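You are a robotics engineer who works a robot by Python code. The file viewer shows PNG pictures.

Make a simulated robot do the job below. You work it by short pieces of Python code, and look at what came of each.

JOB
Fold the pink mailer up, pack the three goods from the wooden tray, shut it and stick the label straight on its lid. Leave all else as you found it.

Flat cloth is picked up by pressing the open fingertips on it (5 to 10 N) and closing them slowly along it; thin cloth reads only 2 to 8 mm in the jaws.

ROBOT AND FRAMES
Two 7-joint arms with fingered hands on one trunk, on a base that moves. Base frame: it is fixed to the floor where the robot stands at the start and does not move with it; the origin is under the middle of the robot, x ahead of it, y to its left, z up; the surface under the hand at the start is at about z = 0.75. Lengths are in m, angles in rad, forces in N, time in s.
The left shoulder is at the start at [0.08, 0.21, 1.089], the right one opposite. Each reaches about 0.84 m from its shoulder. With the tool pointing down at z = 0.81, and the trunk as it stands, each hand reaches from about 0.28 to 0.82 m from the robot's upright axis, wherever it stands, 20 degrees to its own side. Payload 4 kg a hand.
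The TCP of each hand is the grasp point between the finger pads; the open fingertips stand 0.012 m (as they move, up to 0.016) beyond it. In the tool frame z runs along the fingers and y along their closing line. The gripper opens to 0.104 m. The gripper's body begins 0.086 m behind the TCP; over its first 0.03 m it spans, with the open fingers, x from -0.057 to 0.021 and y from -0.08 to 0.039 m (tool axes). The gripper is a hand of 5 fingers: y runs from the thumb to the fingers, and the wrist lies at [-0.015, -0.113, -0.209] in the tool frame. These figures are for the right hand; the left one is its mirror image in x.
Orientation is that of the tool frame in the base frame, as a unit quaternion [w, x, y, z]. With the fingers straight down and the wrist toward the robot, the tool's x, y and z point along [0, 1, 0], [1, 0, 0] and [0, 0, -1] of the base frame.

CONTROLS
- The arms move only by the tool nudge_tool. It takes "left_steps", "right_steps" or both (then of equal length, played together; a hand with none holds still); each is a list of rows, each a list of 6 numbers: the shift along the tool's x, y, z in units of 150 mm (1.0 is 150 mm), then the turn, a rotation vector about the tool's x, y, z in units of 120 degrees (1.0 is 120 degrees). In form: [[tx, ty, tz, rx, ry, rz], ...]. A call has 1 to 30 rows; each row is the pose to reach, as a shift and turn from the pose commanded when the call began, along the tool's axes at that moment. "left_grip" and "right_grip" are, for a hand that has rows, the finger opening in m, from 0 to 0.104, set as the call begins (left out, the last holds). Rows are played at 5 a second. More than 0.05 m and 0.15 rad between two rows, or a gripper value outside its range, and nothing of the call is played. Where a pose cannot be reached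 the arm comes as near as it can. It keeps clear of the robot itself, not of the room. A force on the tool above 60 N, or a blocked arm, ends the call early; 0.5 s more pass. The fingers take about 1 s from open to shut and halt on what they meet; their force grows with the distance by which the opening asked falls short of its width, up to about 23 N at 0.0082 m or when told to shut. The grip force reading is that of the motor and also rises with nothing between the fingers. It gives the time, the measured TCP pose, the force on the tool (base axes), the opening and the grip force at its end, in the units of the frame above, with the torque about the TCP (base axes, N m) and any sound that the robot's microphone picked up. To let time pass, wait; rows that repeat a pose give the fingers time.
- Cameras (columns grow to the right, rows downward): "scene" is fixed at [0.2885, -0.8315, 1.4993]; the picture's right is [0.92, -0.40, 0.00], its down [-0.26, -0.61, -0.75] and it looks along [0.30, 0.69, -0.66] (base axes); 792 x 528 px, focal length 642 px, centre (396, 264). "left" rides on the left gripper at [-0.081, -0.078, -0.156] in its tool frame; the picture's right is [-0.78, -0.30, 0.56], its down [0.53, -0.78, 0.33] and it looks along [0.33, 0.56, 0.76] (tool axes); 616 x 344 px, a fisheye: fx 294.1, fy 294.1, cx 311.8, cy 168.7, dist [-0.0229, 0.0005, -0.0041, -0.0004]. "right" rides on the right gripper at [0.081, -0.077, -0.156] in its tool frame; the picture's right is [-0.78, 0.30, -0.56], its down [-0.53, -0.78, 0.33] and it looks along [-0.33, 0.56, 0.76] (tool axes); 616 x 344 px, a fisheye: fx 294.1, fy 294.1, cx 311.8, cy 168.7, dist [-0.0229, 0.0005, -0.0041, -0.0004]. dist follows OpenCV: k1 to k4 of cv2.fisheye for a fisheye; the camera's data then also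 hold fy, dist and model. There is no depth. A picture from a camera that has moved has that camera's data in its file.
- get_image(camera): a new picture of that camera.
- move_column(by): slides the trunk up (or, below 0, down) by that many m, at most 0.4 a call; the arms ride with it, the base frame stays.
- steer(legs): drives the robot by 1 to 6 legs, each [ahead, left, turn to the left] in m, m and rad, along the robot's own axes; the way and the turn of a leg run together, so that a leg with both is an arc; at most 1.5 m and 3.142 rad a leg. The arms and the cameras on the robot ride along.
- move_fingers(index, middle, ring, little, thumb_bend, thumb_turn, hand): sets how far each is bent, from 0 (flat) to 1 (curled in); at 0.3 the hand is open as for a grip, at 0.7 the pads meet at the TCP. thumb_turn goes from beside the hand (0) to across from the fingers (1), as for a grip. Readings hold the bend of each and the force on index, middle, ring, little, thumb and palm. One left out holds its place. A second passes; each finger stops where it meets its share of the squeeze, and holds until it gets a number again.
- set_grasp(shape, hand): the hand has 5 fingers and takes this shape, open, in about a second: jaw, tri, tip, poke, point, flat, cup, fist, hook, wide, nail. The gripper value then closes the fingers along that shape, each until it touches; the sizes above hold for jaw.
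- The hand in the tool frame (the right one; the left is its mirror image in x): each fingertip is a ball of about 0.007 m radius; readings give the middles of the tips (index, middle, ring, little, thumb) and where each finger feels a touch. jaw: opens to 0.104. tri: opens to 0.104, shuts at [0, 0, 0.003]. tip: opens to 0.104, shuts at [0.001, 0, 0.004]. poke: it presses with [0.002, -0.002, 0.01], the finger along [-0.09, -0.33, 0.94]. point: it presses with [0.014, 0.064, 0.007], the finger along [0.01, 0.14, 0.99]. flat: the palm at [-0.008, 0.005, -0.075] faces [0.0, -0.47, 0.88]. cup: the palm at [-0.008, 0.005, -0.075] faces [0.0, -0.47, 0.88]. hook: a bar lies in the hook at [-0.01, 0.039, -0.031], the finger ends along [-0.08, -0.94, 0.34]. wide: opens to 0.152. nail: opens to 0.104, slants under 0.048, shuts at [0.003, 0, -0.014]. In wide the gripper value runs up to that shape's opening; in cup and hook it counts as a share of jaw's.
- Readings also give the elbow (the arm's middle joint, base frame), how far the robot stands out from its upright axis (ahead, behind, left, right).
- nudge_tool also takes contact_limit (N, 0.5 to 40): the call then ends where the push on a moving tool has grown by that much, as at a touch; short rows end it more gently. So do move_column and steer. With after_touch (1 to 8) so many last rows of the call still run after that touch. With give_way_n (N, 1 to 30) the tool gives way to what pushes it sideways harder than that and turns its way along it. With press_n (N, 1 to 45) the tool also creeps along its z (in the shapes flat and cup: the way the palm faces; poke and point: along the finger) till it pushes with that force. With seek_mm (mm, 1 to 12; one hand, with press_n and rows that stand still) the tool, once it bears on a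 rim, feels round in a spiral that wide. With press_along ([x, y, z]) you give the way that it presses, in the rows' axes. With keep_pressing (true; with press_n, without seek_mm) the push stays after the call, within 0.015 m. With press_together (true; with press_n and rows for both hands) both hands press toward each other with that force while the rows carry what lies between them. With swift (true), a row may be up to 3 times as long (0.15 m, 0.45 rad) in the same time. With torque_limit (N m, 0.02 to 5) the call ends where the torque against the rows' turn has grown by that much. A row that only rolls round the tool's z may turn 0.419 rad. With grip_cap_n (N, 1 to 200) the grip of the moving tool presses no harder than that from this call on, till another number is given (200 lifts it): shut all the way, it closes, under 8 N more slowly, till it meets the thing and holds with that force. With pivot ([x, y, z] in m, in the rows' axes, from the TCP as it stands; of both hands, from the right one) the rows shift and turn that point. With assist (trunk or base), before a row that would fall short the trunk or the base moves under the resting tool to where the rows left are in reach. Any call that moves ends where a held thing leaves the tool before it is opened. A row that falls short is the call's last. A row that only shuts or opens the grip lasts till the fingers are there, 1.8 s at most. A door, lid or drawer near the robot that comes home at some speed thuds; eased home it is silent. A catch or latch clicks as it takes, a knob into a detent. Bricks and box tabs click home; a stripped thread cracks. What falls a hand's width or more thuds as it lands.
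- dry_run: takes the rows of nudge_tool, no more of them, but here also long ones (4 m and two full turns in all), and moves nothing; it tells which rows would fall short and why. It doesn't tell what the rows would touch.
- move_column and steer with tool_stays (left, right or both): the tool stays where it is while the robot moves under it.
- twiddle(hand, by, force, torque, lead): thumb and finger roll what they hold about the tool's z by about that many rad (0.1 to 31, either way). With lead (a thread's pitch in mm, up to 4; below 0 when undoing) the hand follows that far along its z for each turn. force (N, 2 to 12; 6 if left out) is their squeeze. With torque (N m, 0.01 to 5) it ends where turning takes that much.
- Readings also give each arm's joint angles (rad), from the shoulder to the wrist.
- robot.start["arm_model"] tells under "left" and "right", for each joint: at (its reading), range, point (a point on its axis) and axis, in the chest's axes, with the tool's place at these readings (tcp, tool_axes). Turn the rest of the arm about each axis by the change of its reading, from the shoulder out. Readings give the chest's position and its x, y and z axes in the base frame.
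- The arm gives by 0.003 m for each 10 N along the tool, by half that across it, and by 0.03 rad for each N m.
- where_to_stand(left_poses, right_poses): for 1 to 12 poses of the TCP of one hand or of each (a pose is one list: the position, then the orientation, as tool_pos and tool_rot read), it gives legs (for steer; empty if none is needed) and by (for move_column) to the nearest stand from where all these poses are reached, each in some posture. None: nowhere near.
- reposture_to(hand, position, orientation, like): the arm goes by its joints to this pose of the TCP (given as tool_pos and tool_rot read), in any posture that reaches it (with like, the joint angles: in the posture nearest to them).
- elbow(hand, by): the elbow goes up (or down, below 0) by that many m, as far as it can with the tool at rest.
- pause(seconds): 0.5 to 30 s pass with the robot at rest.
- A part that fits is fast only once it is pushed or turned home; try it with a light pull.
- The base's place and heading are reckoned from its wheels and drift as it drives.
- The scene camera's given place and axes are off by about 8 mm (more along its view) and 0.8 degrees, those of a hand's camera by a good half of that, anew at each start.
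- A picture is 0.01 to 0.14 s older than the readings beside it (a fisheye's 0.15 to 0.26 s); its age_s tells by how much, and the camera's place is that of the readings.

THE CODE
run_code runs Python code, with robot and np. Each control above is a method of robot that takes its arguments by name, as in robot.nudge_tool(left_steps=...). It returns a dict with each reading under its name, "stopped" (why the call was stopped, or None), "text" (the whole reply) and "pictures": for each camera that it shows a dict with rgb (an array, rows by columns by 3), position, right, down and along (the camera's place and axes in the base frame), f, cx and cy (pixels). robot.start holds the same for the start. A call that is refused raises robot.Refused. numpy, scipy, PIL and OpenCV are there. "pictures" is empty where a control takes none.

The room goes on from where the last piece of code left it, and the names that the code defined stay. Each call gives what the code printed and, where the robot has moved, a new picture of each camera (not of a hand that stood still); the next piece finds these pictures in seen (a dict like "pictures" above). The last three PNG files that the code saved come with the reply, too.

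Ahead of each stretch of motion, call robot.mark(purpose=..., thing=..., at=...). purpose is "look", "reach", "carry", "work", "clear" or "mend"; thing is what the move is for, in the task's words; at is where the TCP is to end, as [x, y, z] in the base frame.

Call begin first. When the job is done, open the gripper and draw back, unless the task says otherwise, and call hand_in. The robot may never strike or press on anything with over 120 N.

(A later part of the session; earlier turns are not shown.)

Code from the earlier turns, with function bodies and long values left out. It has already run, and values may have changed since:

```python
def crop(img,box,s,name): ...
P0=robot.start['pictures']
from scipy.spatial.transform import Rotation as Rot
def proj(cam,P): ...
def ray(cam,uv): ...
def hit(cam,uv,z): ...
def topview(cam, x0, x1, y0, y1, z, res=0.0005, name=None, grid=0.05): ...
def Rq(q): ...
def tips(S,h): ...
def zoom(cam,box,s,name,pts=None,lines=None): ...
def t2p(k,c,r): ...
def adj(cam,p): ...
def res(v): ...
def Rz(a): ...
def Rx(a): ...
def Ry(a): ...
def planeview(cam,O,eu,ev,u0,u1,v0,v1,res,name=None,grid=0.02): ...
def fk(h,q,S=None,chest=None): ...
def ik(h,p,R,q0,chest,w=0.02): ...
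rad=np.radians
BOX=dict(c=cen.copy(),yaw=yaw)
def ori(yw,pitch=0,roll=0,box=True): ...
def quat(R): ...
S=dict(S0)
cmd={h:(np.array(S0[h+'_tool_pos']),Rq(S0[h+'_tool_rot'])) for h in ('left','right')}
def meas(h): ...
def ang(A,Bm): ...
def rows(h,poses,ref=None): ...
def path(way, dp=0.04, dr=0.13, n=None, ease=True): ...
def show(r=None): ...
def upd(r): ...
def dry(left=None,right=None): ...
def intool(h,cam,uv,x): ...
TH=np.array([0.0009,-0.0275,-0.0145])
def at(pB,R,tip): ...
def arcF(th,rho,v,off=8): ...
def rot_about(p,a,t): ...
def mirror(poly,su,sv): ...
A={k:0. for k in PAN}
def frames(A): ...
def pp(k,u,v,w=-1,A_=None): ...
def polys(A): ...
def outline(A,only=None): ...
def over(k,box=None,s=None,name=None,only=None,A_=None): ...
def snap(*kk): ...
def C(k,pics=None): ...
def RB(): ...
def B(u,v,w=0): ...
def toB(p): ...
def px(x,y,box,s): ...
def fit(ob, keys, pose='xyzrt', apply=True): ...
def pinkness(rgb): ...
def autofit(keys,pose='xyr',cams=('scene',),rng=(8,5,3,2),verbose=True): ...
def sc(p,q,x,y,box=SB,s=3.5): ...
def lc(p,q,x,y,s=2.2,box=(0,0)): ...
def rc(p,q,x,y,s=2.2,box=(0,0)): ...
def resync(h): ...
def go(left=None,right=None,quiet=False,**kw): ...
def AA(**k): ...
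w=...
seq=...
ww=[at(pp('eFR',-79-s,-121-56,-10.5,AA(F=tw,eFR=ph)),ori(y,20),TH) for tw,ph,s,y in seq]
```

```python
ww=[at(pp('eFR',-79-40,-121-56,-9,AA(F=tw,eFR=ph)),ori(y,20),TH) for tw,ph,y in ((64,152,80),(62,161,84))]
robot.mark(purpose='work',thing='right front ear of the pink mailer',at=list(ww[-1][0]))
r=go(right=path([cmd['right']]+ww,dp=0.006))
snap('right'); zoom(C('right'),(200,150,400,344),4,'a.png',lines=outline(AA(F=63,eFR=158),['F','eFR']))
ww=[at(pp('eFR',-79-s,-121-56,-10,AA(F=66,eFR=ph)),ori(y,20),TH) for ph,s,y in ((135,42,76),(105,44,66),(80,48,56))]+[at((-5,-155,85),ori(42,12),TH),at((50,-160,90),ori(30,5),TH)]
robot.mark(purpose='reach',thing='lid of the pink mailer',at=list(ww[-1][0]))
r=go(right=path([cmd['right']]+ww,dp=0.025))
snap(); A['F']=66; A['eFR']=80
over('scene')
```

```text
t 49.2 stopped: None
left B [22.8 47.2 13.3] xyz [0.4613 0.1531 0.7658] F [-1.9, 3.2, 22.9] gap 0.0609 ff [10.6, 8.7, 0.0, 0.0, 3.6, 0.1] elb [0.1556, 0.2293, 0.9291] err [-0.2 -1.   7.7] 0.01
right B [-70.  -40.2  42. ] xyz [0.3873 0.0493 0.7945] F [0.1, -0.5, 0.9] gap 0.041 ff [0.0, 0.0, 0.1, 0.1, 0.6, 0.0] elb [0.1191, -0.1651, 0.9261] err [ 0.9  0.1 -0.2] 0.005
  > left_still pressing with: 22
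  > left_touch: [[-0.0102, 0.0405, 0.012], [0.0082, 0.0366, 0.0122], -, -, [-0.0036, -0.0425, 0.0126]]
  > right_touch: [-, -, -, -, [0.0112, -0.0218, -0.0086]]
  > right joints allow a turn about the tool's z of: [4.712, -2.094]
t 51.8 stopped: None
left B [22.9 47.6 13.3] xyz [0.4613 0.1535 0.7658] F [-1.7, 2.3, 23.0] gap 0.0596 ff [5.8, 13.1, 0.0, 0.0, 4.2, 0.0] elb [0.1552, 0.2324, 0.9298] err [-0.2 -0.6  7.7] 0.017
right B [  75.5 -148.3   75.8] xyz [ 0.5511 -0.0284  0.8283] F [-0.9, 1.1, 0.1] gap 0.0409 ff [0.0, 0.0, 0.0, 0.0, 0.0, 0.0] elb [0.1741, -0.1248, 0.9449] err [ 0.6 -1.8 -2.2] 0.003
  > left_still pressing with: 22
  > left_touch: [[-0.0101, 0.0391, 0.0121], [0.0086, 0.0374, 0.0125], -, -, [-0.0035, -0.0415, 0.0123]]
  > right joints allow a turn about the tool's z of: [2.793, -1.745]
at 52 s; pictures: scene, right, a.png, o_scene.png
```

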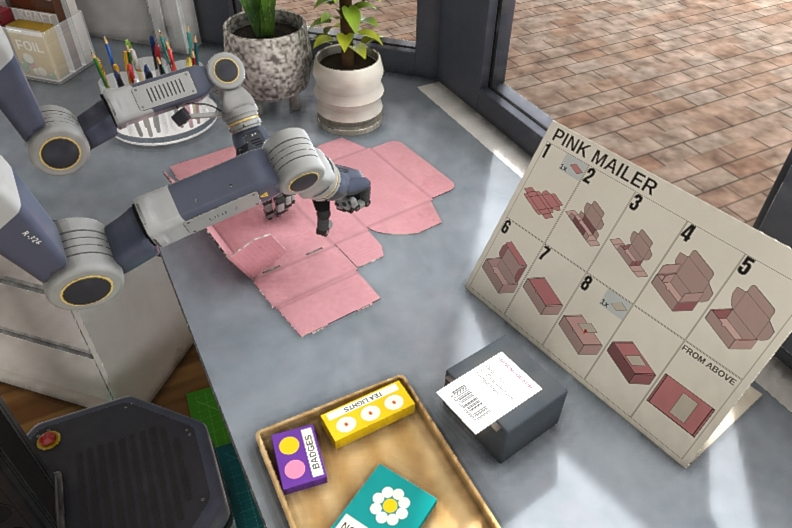

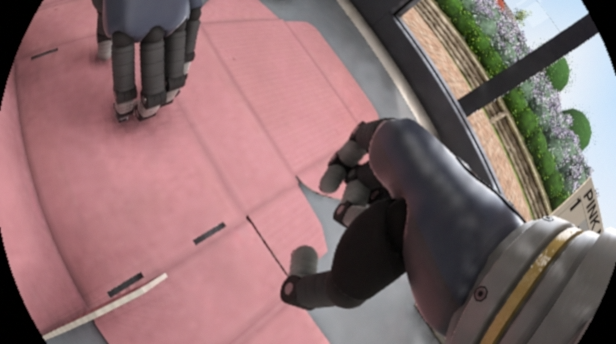

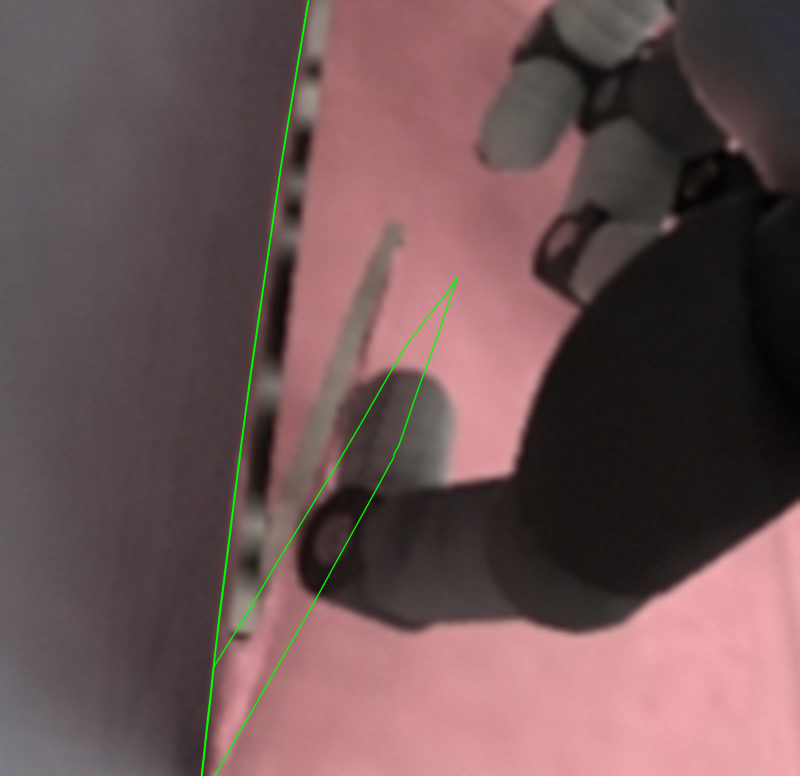

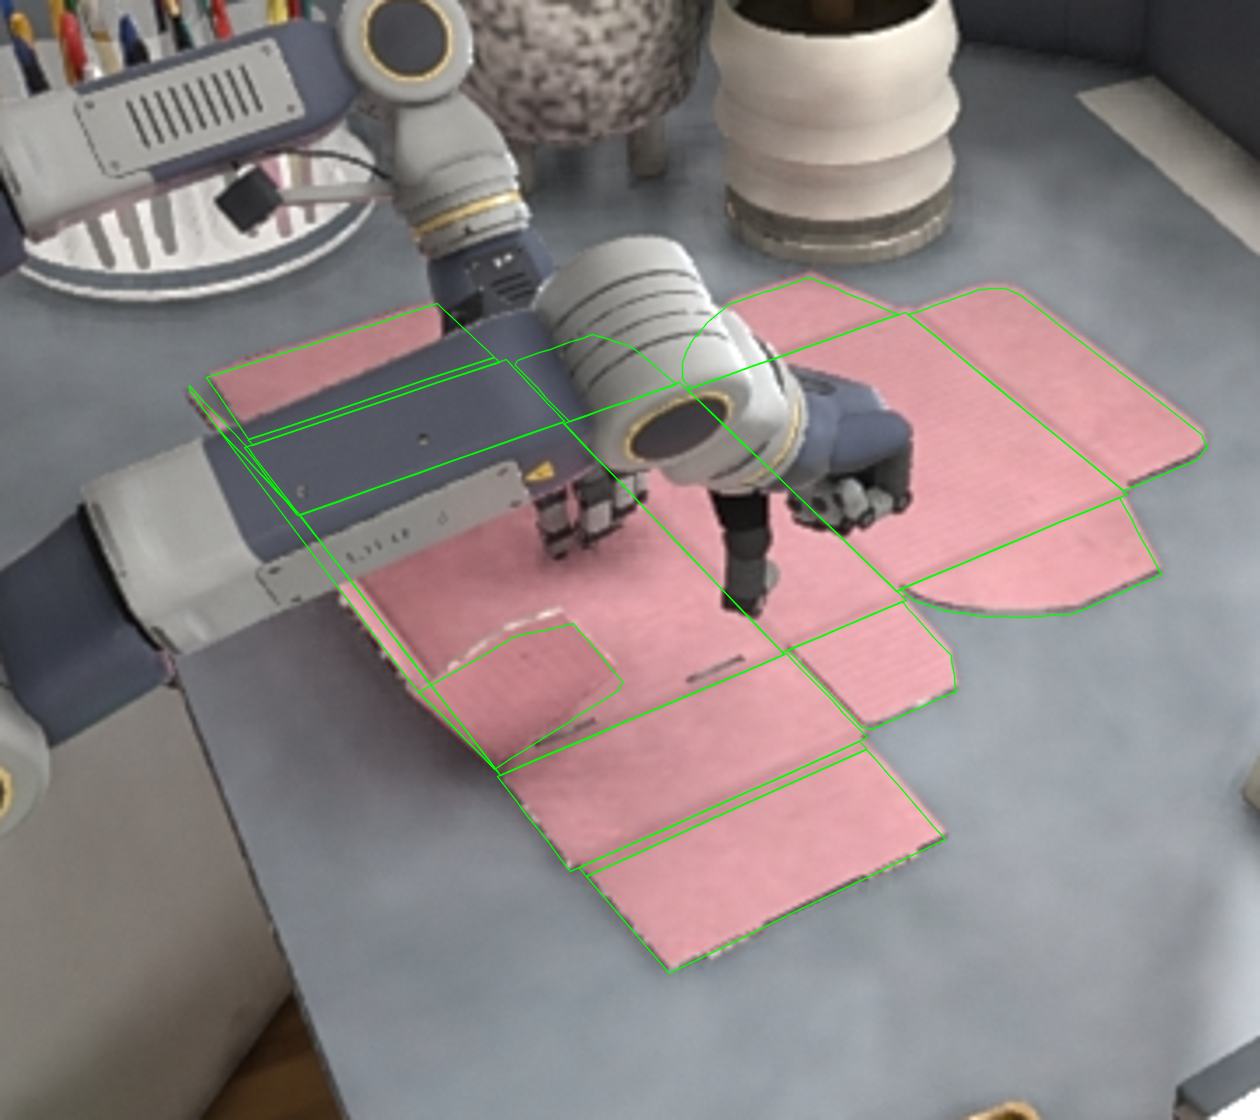

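```python
A['eFR']=88
resync('left'); p,R=cmd['left']; pm=meas('left')[0]
p0=np.array([p[0],p[1],pm[2]-0.003])
goal=(p0+[-0.052,-0.022,0],Rz(rad(-11))@R)
robot.mark(purpose='carry',thing='pink mailer (slide it nearer)',at=list(goal[0]))
r=go(left=[(p0,R)]+path([(p0,R),goal],dp=0.012),press_n=10)
snap()
BOX['c'][:2]+= [-0.05,-0.02]; BOX['yaw']=rad(4)
autofit([],'xyr',cams=('scene',),rng=(16,12,8,5,3,2))
over('scene'); over('right'); over('left')
```

```text
t 53.9 stopped: None
left B [-30.2  35.5  12.3] xyz [0.4116 0.1313 0.7648] F [1.8, -0.1, 9.8] gap 0.0605 ff [2.3, 7.8, 0.0, 0.1, 0.1, 0.0] elb [0.1211, 0.2226, 0.9223] err [ 0.3 -0.   2.9] 0.006
right B [  75.4 -148.6   77.1] xyz [ 0.551  -0.0287  0.8296] F [0.6, -0.2, -0.2] gap 0.0409 ff [0.0, 0.0, 0.0, 0.0, 0.0, 0.0] elb [0.1731, -0.1277, 0.9458] err [ 0.5 -2.1 -0.9] 0.004
  > left_touch: [[-0.0099, 0.0389, 0.0116], [0.0079, 0.0358, 0.012], -, -, -]
  > left joints allow a turn about the tool's z of: [2.443, -3.142]
c [0.3889 0.0967 0.7525] yaw -1.8 tilt [0. 0.] {} n 37 med 0.78
at 54 s; pictures: scene, left, o_scene.png, o_right.png, o_left.png
```

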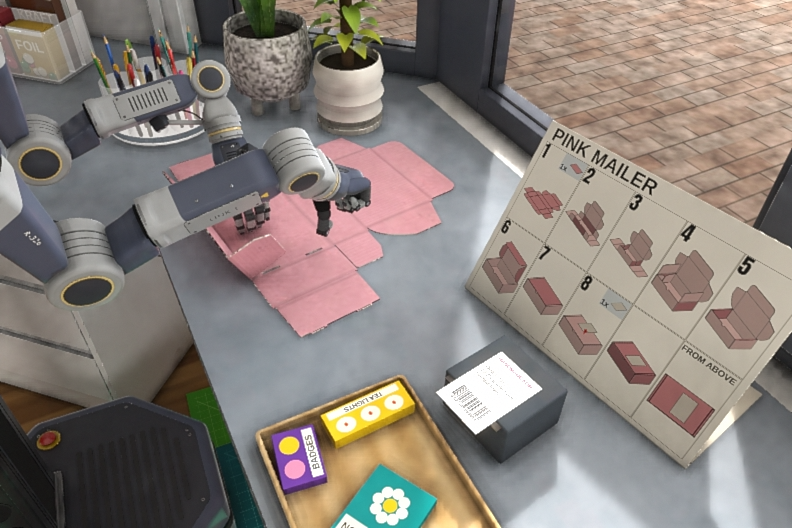

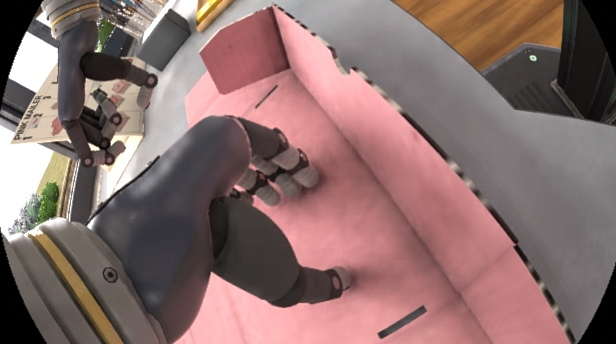

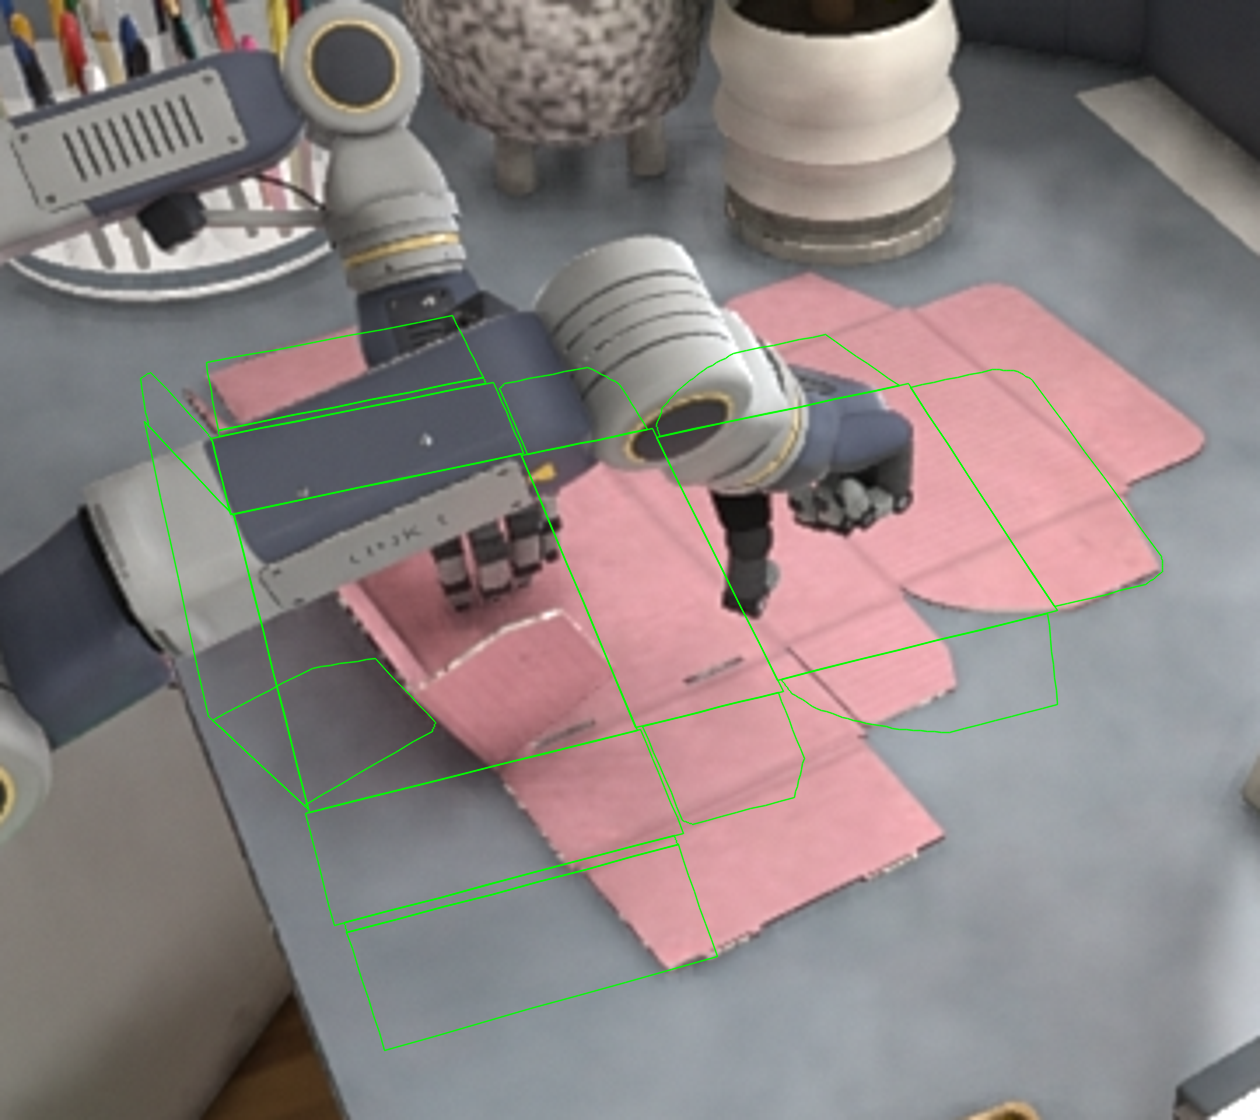

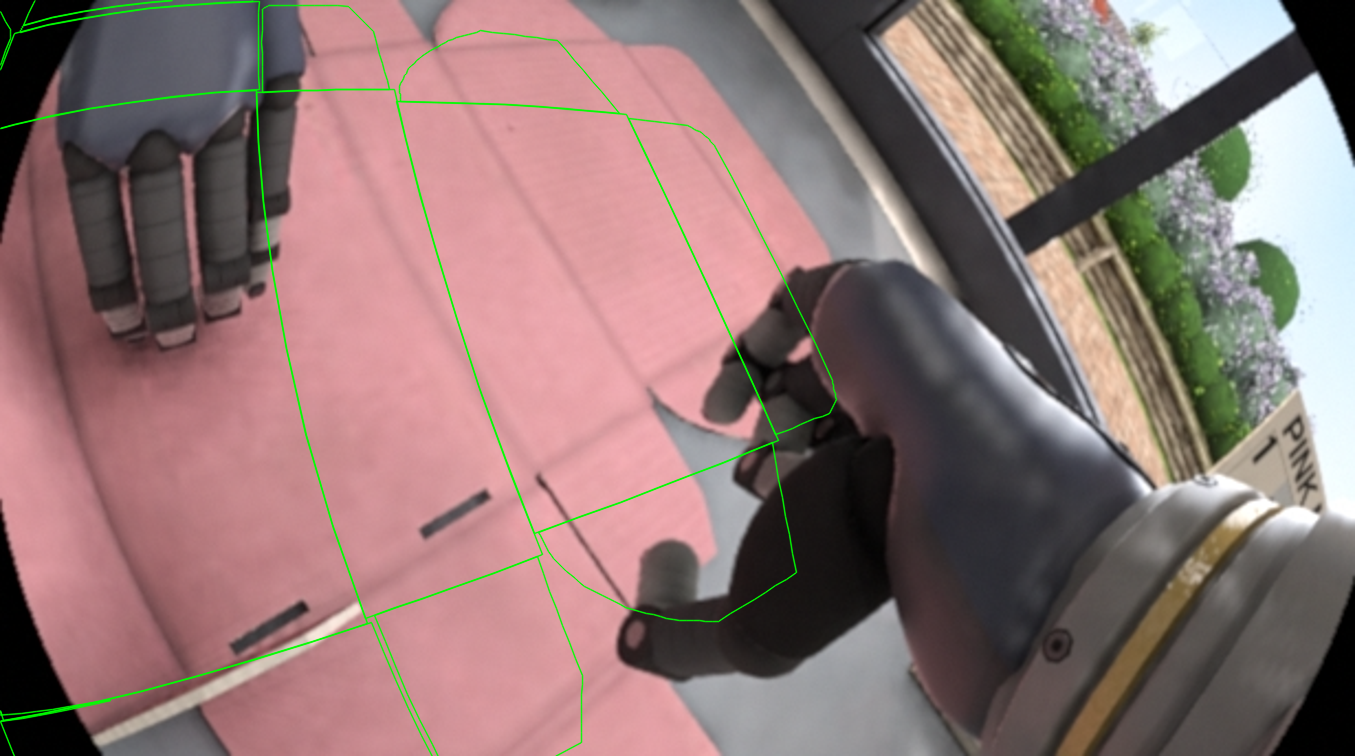

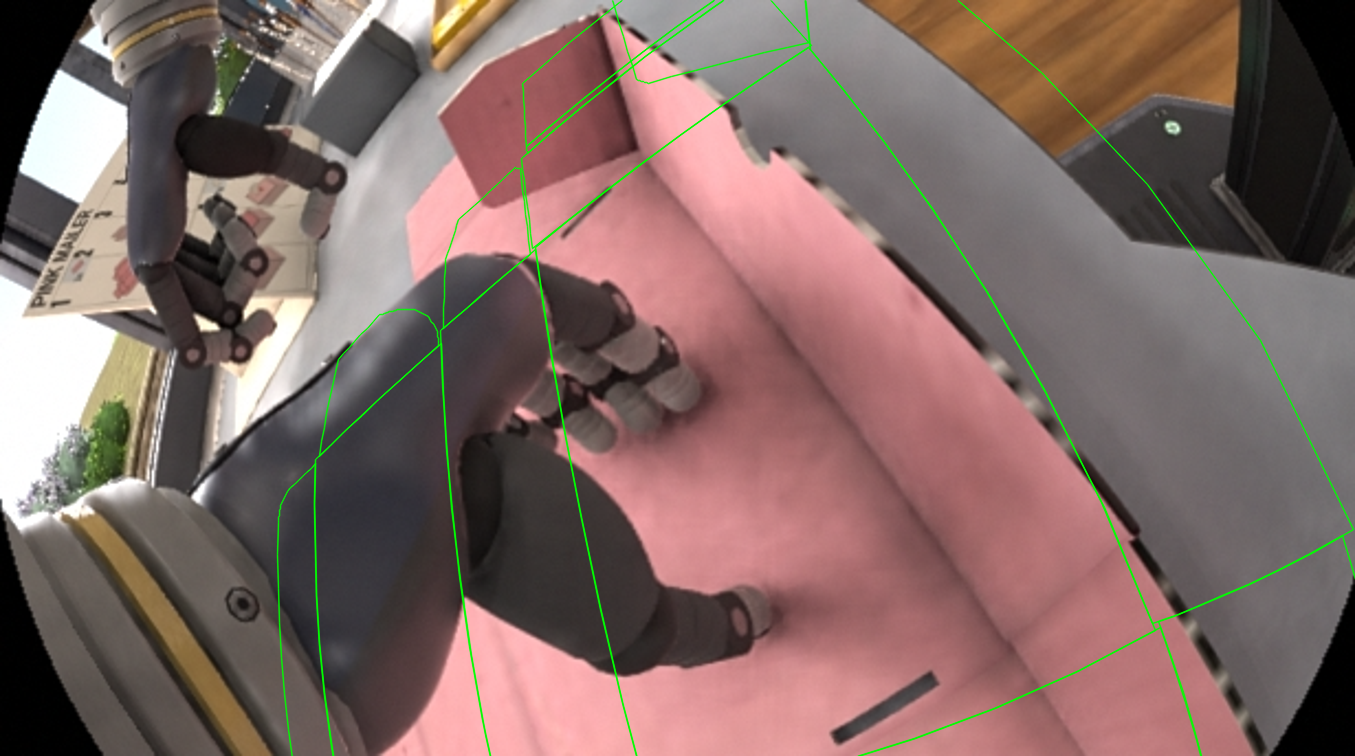

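```python
BOX['c']=np.array([0.4481,0.1023,0.7525]); BOX['yaw']=rad(11.2)
SL=dict(A=(58,-117),B=(26,-117),C=(-26,-117),D=(-58,-117),E=(58,117),F=(26,117),G=(-26,117),H=(-58,117),P=(81,-121))
obR=[rc('base',SL[k],*q) for k,q in dict(A=(488,494),B=(422,533),C=(306,606),D=(233,650),P=(539,476)).items()]+[rc('lid',(156.5,-112),650,388),rc('lid',(171.6,45.1),511,128),rc('base',(67.2,84.4),307,106)]
obL=[lc('base',SL[k],*q) for k,q in dict(C=(564,236),D=(610,190),G=(836,738),H=(935,679)).items()]
obS=[sc('base',SL[k],*q) for k,q in dict(A=(742,660),B=(687,681),C=(594,722),D=(534,745),P=(789,650)).items()]+[sc('lid',(156.5,-112),903,588),sc('dR',(279,-179),1160,569),sc('dL',(279,179),810,274),sc('iR',(73,-278),944,835),sc('iR',(-73,-278),668,968),sc('eKR',(136,-195),955,686)]
for o in (obR,obL,obS,obR+obL+obS): fit(o,[],'xyr')
print(np.round(toB(tips(S,'left')),1))
```

```text
c [0.4484 0.1038 0.7525] yaw 11.1 tilt [0. 0.] {} res [0.3 0.7 0.4 0.4 0.6 1.8 0.8 1.6]
c [0.4493 0.1023 0.7525] yaw 10.7 tilt [0. 0.] {} res [1.1 0.9 0.2 0.4]
c [0.4493 0.1041 0.7525] yaw 11.1 tilt [0. 0.] {} res [0.3 0.4 0.2 0.4 1.3 1.1 0.8 0.1 0.2 0.1 0.5]
c [0.4489 0.1036 0.7525] yaw 11.1 tilt [0. 0.] {} res [0.9 1.2 0.8 0.8 0.2 1.3 1.  2.  2.  0.9 2.3 1.7 0.  0.7 0.3 0.7 1.2 1.
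 1.1 0.2 0.4 0.4 0.7]
[[-42.9  -0.8   8. ]
 [-26.9  -3.7   8. ]
 [ -8.9  -6.8  13.2]
 [  4.8 -12.4  24.1]
 [-24.9  72.1   9.6]]
at 54 s; pictures: none, as the robot has not moved
```

```python
cs=C('scene')
for nm,uv in (('plate front',(160,145)),('plate left',(109,128)),('plate right',(217,110)),('pot front',(350,134)),('pot left',(317,120)),('pot right',(383,120)),('tray far-left',(402,376)),('tray near-left',(257,430))): print(nm,np.round(hit(cs,uv,0.755),3))
zoom(C('scene',P0),(60,0,260,170),5,'a.png')
zoom(cs,(60,0,260,170),5,'b.png',lines=[[(x,y,0.755),(x,y,0.955)] for x,y in ((0.37,0.56),)])
```

```text
plate front [0.32  0.448 0.755]
plate left [0.228 0.561 0.755]
plate right [0.464 0.552 0.755]
pot front [0.711 0.337 0.755]
pot left [0.663 0.422 0.755]
pot right [0.803 0.366 0.755]
tray far-left [ 0.543 -0.315  0.755]
tray near-left [ 0.327 -0.321  0.755]
at 54 s; pictures: a.png, b.png
```

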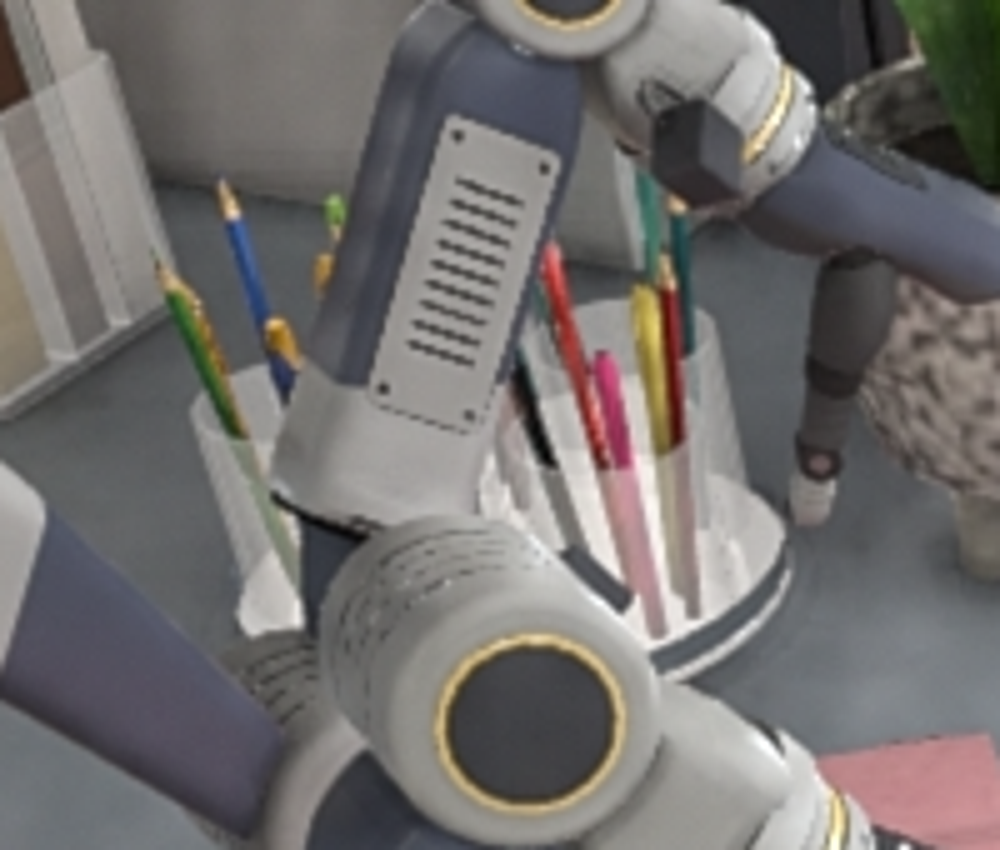

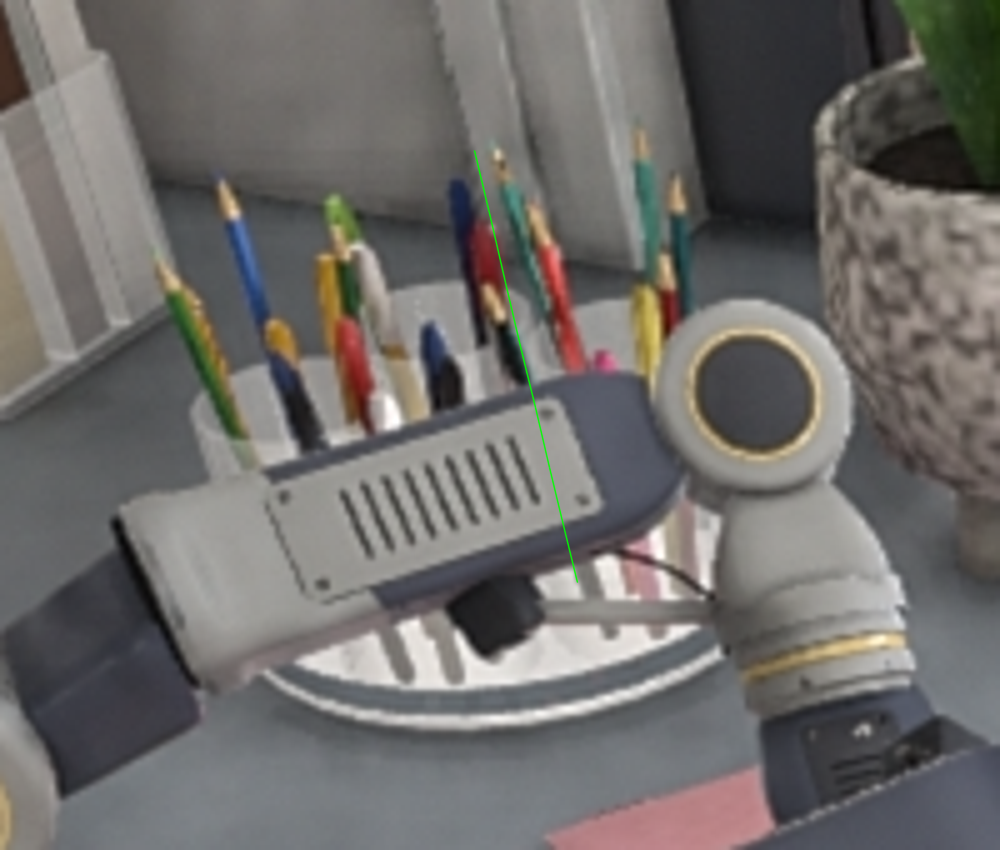

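```python
robot.mark(purpose='reach',thing='base of the pink mailer (hold it with the flat hand)',at=list(B(-22,158,22)))
w=[cmd['left'],(B(-29,45,24),ori(-98)),(B(-22,158,22),ori(-88))]
r=go(left=path(w,dp=0.035),left_grip=0.09)
r=upd(robot.set_grasp(shape='flat',hand='left')); show(r)
print(S['left_bend'],S['left_fingertips']); print(np.round(toB(tips(S,'left')),1))
```

```text
t 56.0 stopped: None
left B [-25.3 158.6  22. ] xyz [0.3937 0.2544 0.7745] F [0.1, 0.3, 0.0] gap 0.0911 ff [0.0, 0.0, 0.0, 0.0, 0.1, 0.0] elb [0.1244, 0.2317, 0.9259] err [0. 0. 0.] 0.0
right B [  75.1 -149.    76.9] xyz [ 0.5512 -0.0283  0.8294] F [0.7, 0.8, 0.3] gap 0.0409 ff [0.0, 0.1, 0.0, 0.1, 0.0, 0.0] elb [0.1731, -0.1277, 0.9458] err [ 0.7 -1.7 -1.1] 0.004
  > left joints allow a turn about the tool's z of: [2.443, -3.142]
t 56.9 stopped: None
left B [-25.4 158.5  22.1] xyz [0.3936 0.2542 0.7746] F [-0.2, 0.1, -0.5] gap 0.0962 ff [0.0, 0.0, 0.0, 0.0, 0.0, 0.0] elb [0.1244, 0.2317, 0.9259] err [-0.1 -0.2  0.1] 0.002
right B [  75.  -149.1   76.9] xyz [ 0.5512 -0.0284  0.8294] F [-0.3, -0.4, -0.2] gap 0.0409 ff [0.0, 0.0, 0.1, 0.1, 0.0, 0.0] elb [0.1731, -0.1277, 0.9458] err [ 0.7 -1.8 -1.1] 0.004
[0.01, 0.01, 0.04, 0.05, 0.34, 0.1] [[-0.0115, 0.0948, -0.0236], [0.009, 0.1034, -0.0183], [0.0325, 0.0934, -0.0177], [0.054, 0.0717, -0.0318], [-0.047, 0.0528, -0.0462]]
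[[-34.4  63.2  44.8]
 [-13.8  55.1  39.1]
 [  9.5  65.7  38.4]
 [ 30.6  87.7  52.5]
 [-70.6 104.1  68.2]]
at 57 s; pictures: scene, left
```

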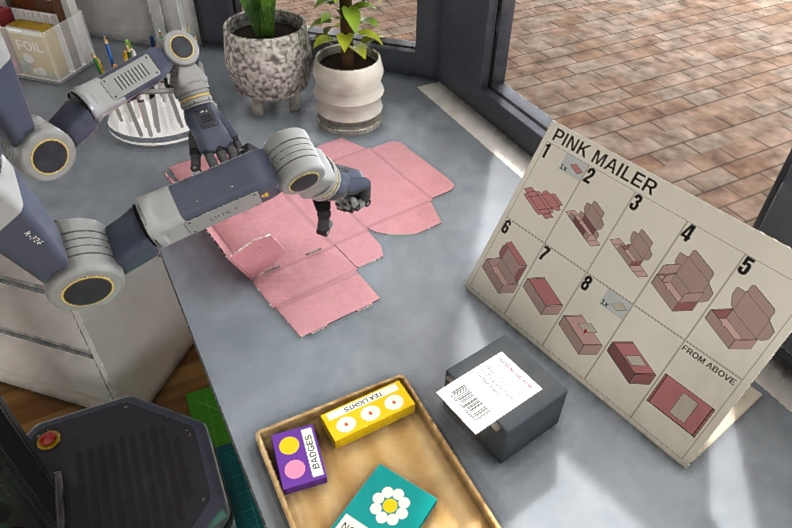

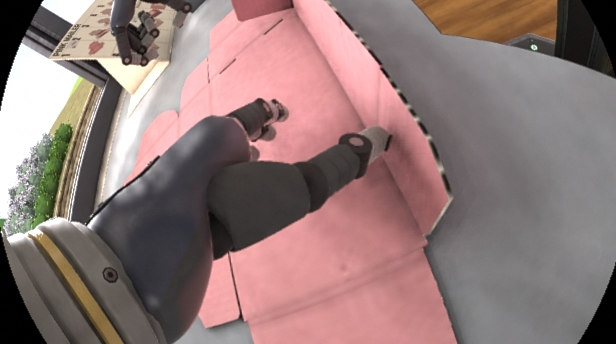

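```python
def align(R,n):
    a=R@(np.array(n)/np.linalg.norm(n)); b=np.array([0,0,-1.]); c=np.cross(a,b)
    return Rot.from_rotvec(c/np.linalg.norm(c)*np.arcsin(np.linalg.norm(c))).as_matrix()@R
nF=np.array([-0.12,-0.10,0.99]); nF/=np.linalg.norm(nF)
RFl=align(ori(-88),nF); MID=np.array([0.009,0.1034,-0.0183])
robot.mark(purpose='reach',thing='base of the pink mailer',at=list(at((-12,52,7),RFl,MID)[0]))
r=go(left=path([cmd['left'],at((-12,52,12),RFl,MID)],dp=0.02),quiet=True)
r=go(left=[cmd['left']]*3,press_n=10,press_along=list(nF))
print(np.round(toB(tips(S,'left')),1))
p,R=cmd['left']; goal=(p+[-0.055,-0.028,0],R)
robot.mark(purpose='carry',thing='pink mailer (slide it nearer)',at=list(goal[0]))
r=go(left=path([(p,R),goal],dp=0.012),press_n=10,press_along=list(nF))
snap()
BOX['c'][:2]+= [-0.055,-0.028]
over('scene'); over('left')
```

```text
t 59.2 stopped: None
left B [-19.3 152.1 -27.9] xyz [0.4008 0.2491 0.7246] F [-0.5, 0.8, 2.9] gap 0.0 ff [1.3, 2.2, 0.0, 0.0, 0.0, 0.0] elb [0.1004, 0.2205, 0.92] err [-0.1  0.2  0.9] 0.014
right B [  74.9 -148.9   76.8] xyz [ 0.551  -0.0282  0.8293] F [1.1, -0.3, -0.1] gap 0.0409 ff [0.1, 0.0, 0.1, 0.0, 0.1, 0.1] elb [0.1731, -0.1277, 0.9458] err [ 0.5 -1.6 -1.2] 0.004
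  > left_mean force: [-0.72, 0.33, 1.49]
  > left_touch: [[-0.0122, 0.0961, -0.0197], [0.01, 0.1065, -0.0164], -, -, -]
  > right_mean force: [0.07, 0.04, 0.13]
  > left joints allow a turn about the tool's z of: [2.967, -3.142]
[[-31.1  57.4   6.3]
 [ -7.6  48.6   6.2]
 [ 12.   58.4  10.7]
 [ 32.5  84.8  19.4]
 [-65.3  99.2  19.5]]
t 61.1 stopped: None
left B [-77.4 134.6 -31. ] xyz [0.3471 0.2208 0.7215] F [2.5, 3.0, 8.5] gap 0.096 ff [0.2, 5.3, 0.0, 0.0, 2.7, 0.0] elb [0.0486, 0.1915, 0.9204] err [0.2 0.6 2.5] 0.031
right B [  75.  -149.1   76.8] xyz [ 0.5512 -0.0284  0.8293] F [0.4, -0.1, -0.3] gap 0.0409 ff [0.1, 0.0, 0.1, 0.0, 0.1, 0.1] elb [0.1731, -0.1277, 0.9458] err [ 0.7 -1.8 -1.2] 0.004
  > left_touch: [-, [0.0082, 0.1078, -0.0176], -, -, [-0.0447, 0.0596, -0.0391]]
  > left joints allow a turn about the tool's z of: [3.491, -0.873]
at 61 s; pictures: scene, left, o_scene.png, o_left.png
```

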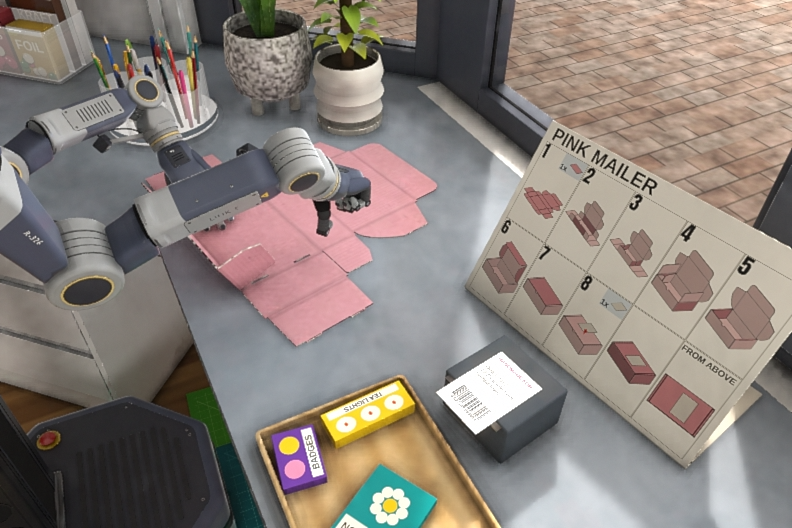

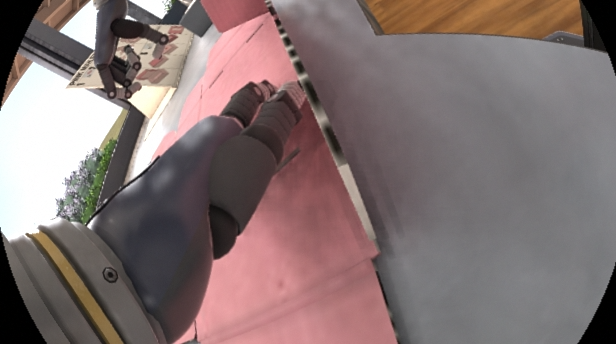

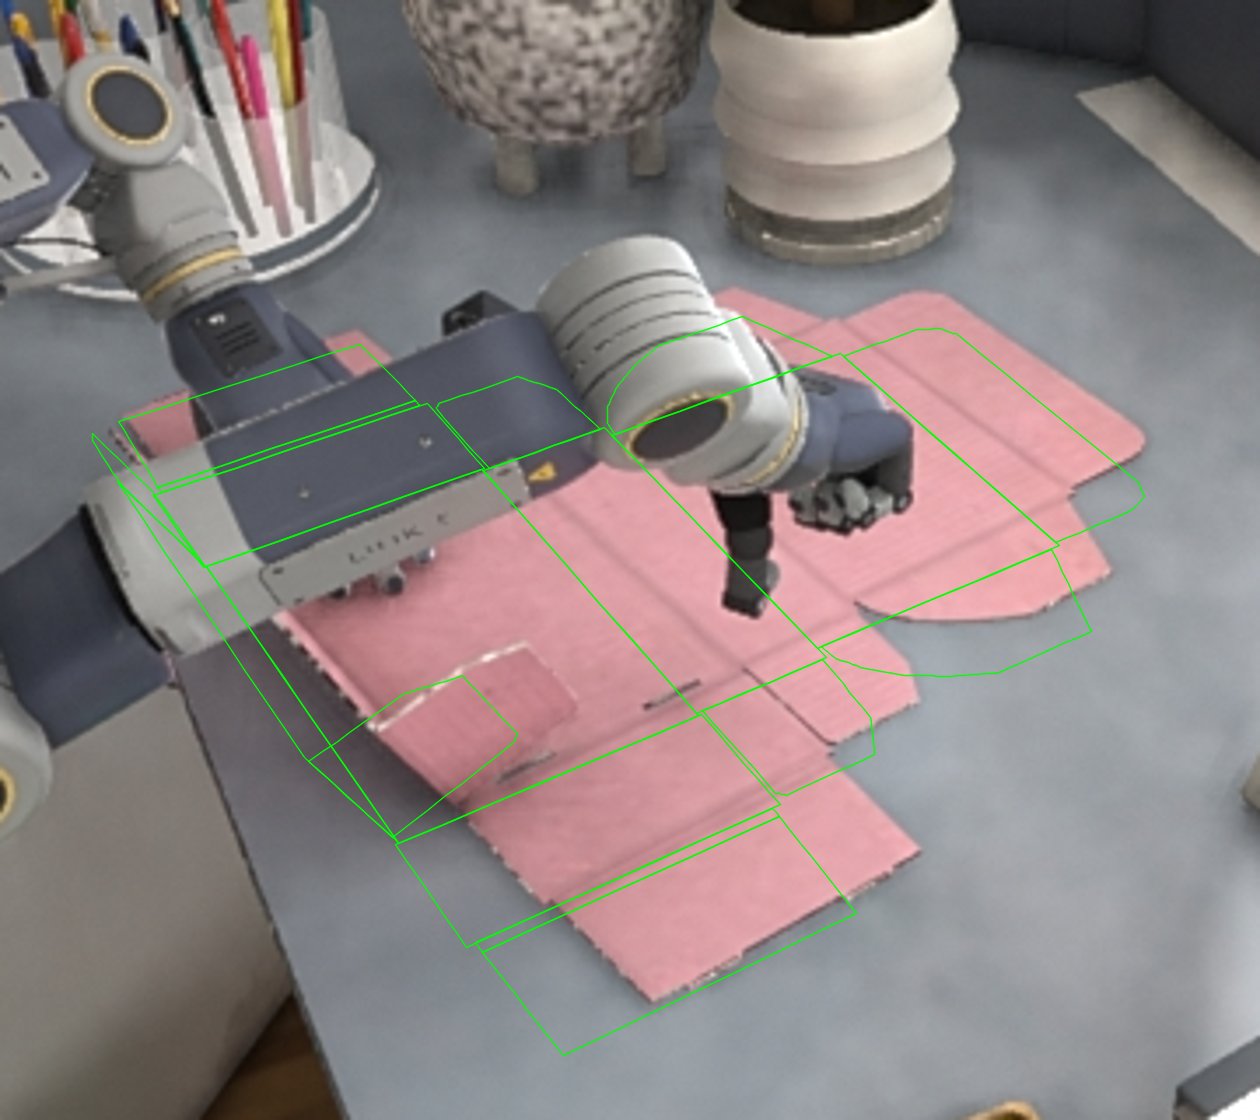

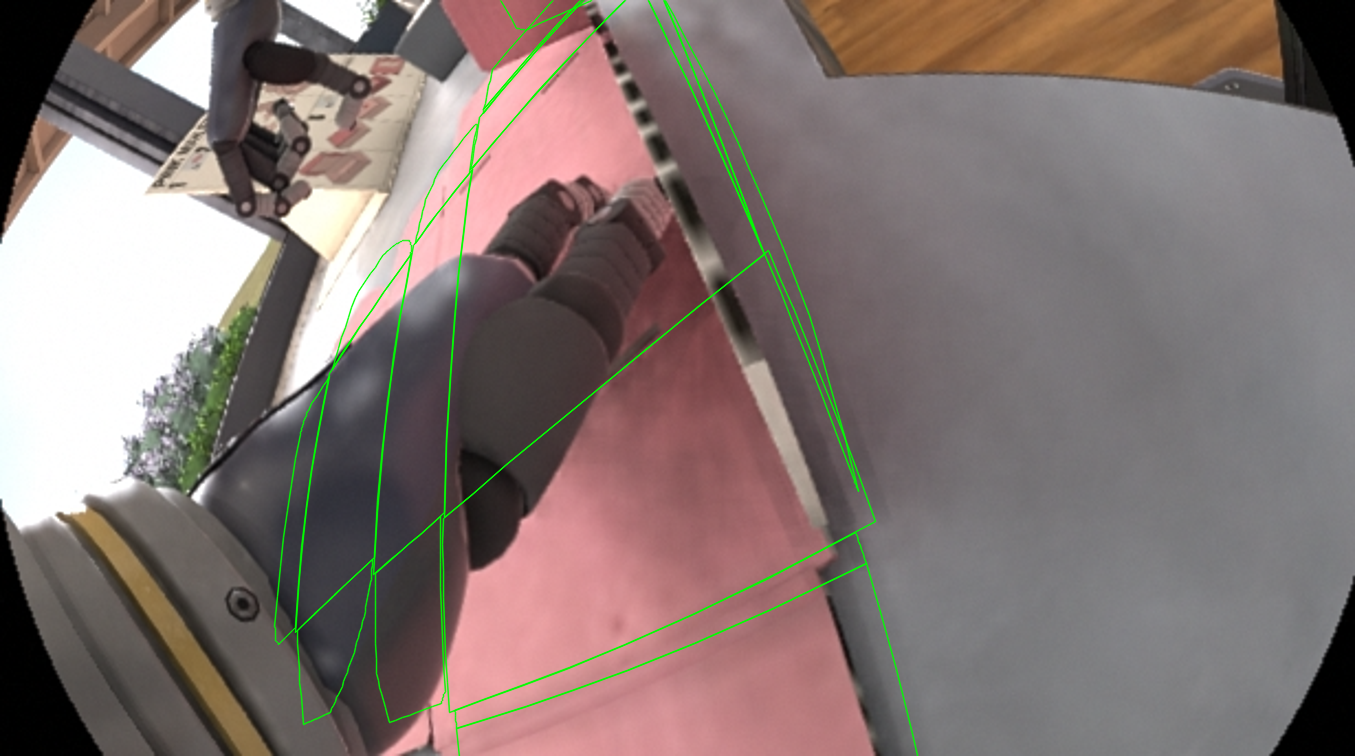

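```python
obS=[sc('base',SL[k],*q) for k,q in dict(A=(699,682),B=(645,708),C=(552,755),D=(495,783),P=(745,669)).items()]+[sc('lid',(156.5,-112),857,602),sc('dR',(279,-179),1110,573),sc('dL',(279,179),733,289),sc('iR',(73,-278),920,851),sc('iR',(-73,-278),652,1000),sc('eKR',(136,-195),919,700)]
fit(obS,[],'xyr')
print(np.round(toB(tips(S,'left')),1)); print(np.round(toB(tips(S,'right')),1)); print(B(292,-140))
over('scene')
```

```text
c [0.4163 0.0892 0.7525] yaw 15.3 tilt [0. 0.] {} res [0.3 0.3 0.6 0.3 0.8 1.4 0.9 0.1 0.  0.3 0.3]
[[-53.   54.4   6.6]
 [-28.9  40.4   4.9]
 [ -6.5  50.2   9. ]
 [ 14.9  75.6  17.9]
 [-76.9  94.3  17.6]]
[[ 122.2 -137.2   93.4]
 [  95.5 -161.5  123.3]
 [  99.3 -176.9  131.7]
 [ 103.3 -188.   138.2]
 [  72.6 -161.5   90.2]]
[0.73488007 0.03123506 0.7525    ]
at 61 s; pictures: o_scene.png
```

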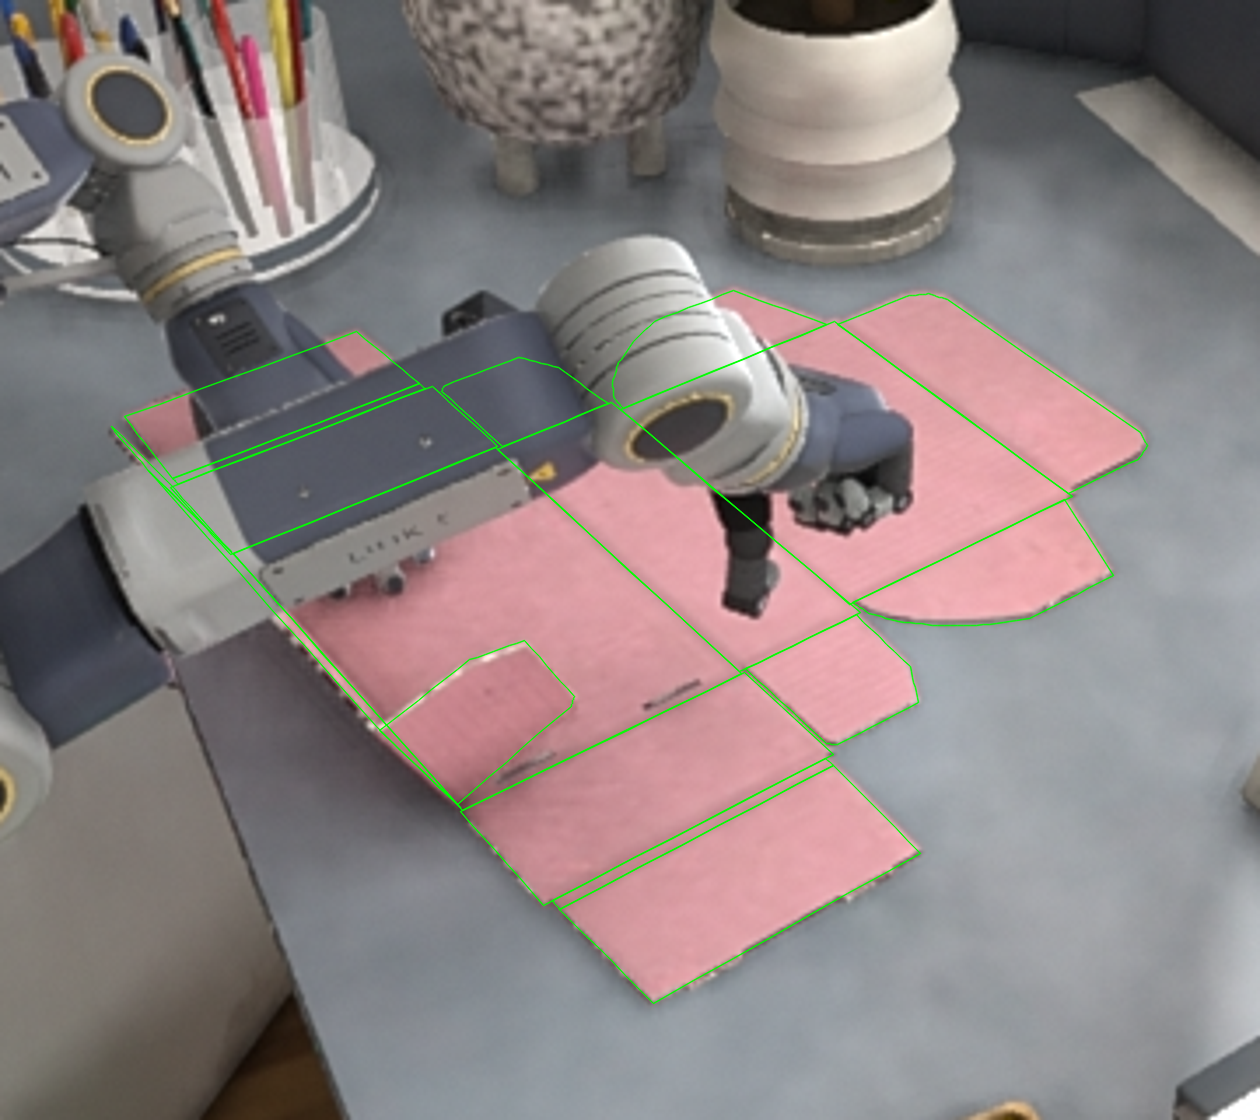

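```python
R=ori(15,0)
robot.mark(purpose='mend',thing='pink mailer (turn it square again)',at=list(at((-98,-60,14),R,TH)[0]))
p,RL=cmd['left']; pl=(meas('left')[0]+[0.003,0.001,0.002],RFl)
w=[cmd['right'],at((5,-85,80),ori(18,2),TH),at((-35,-62,30),R,TH),at((-52,-61,14),R,TH)]
pr=path(w,dp=0.03); pr+=path([pr[-1],at((-98,-60,14),ori(8,0),TH)],dp=0.01)
r=go(left=[pl]*len(pr),right=pr)
snap(); zoom(C('scene'),(110,60,470,380),3.5,'a.png'); zoom(C('right'),(0,0,616,344),2.2,'b.png')
```

```text
t 64.8 stopped: None
left B [-32.2 144.6 -26.7] xyz [0.3471 0.2202 0.7258] F [-1.9, -1.5, 4.8] gap 0.0 ff [0.2, 4.5, 0.0, 0.0, 0.0, 0.0] elb [0.0503, 0.1938, 0.922] err [-3.  -1.6  2.3] 0.019
right B [-68.3 -57.9   0.2] xyz [0.3657 0.0154 0.7527] F [2.5, 2.1, 1.3] gap 0.0424 ff [0.1, 0.1, 0.1, 0.0, 3.1, 0.0] elb [0.054, -0.2526, 0.9211] err [ 2.5 -0.1  0.7] 0.002
  > left_touch: [-, [0.0099, 0.1046, -0.015], -, -, -]
  > right_touch: [-, -, -, -, [0.0026, -0.0542, -0.0138]]
  > left joints allow a turn about the tool's z of: [3.491, -0.873]
  > right joints allow a turn about the tool's z of: [2.967, -3.665]
at 65 s; pictures: scene, right, left, a.png, b.png
```

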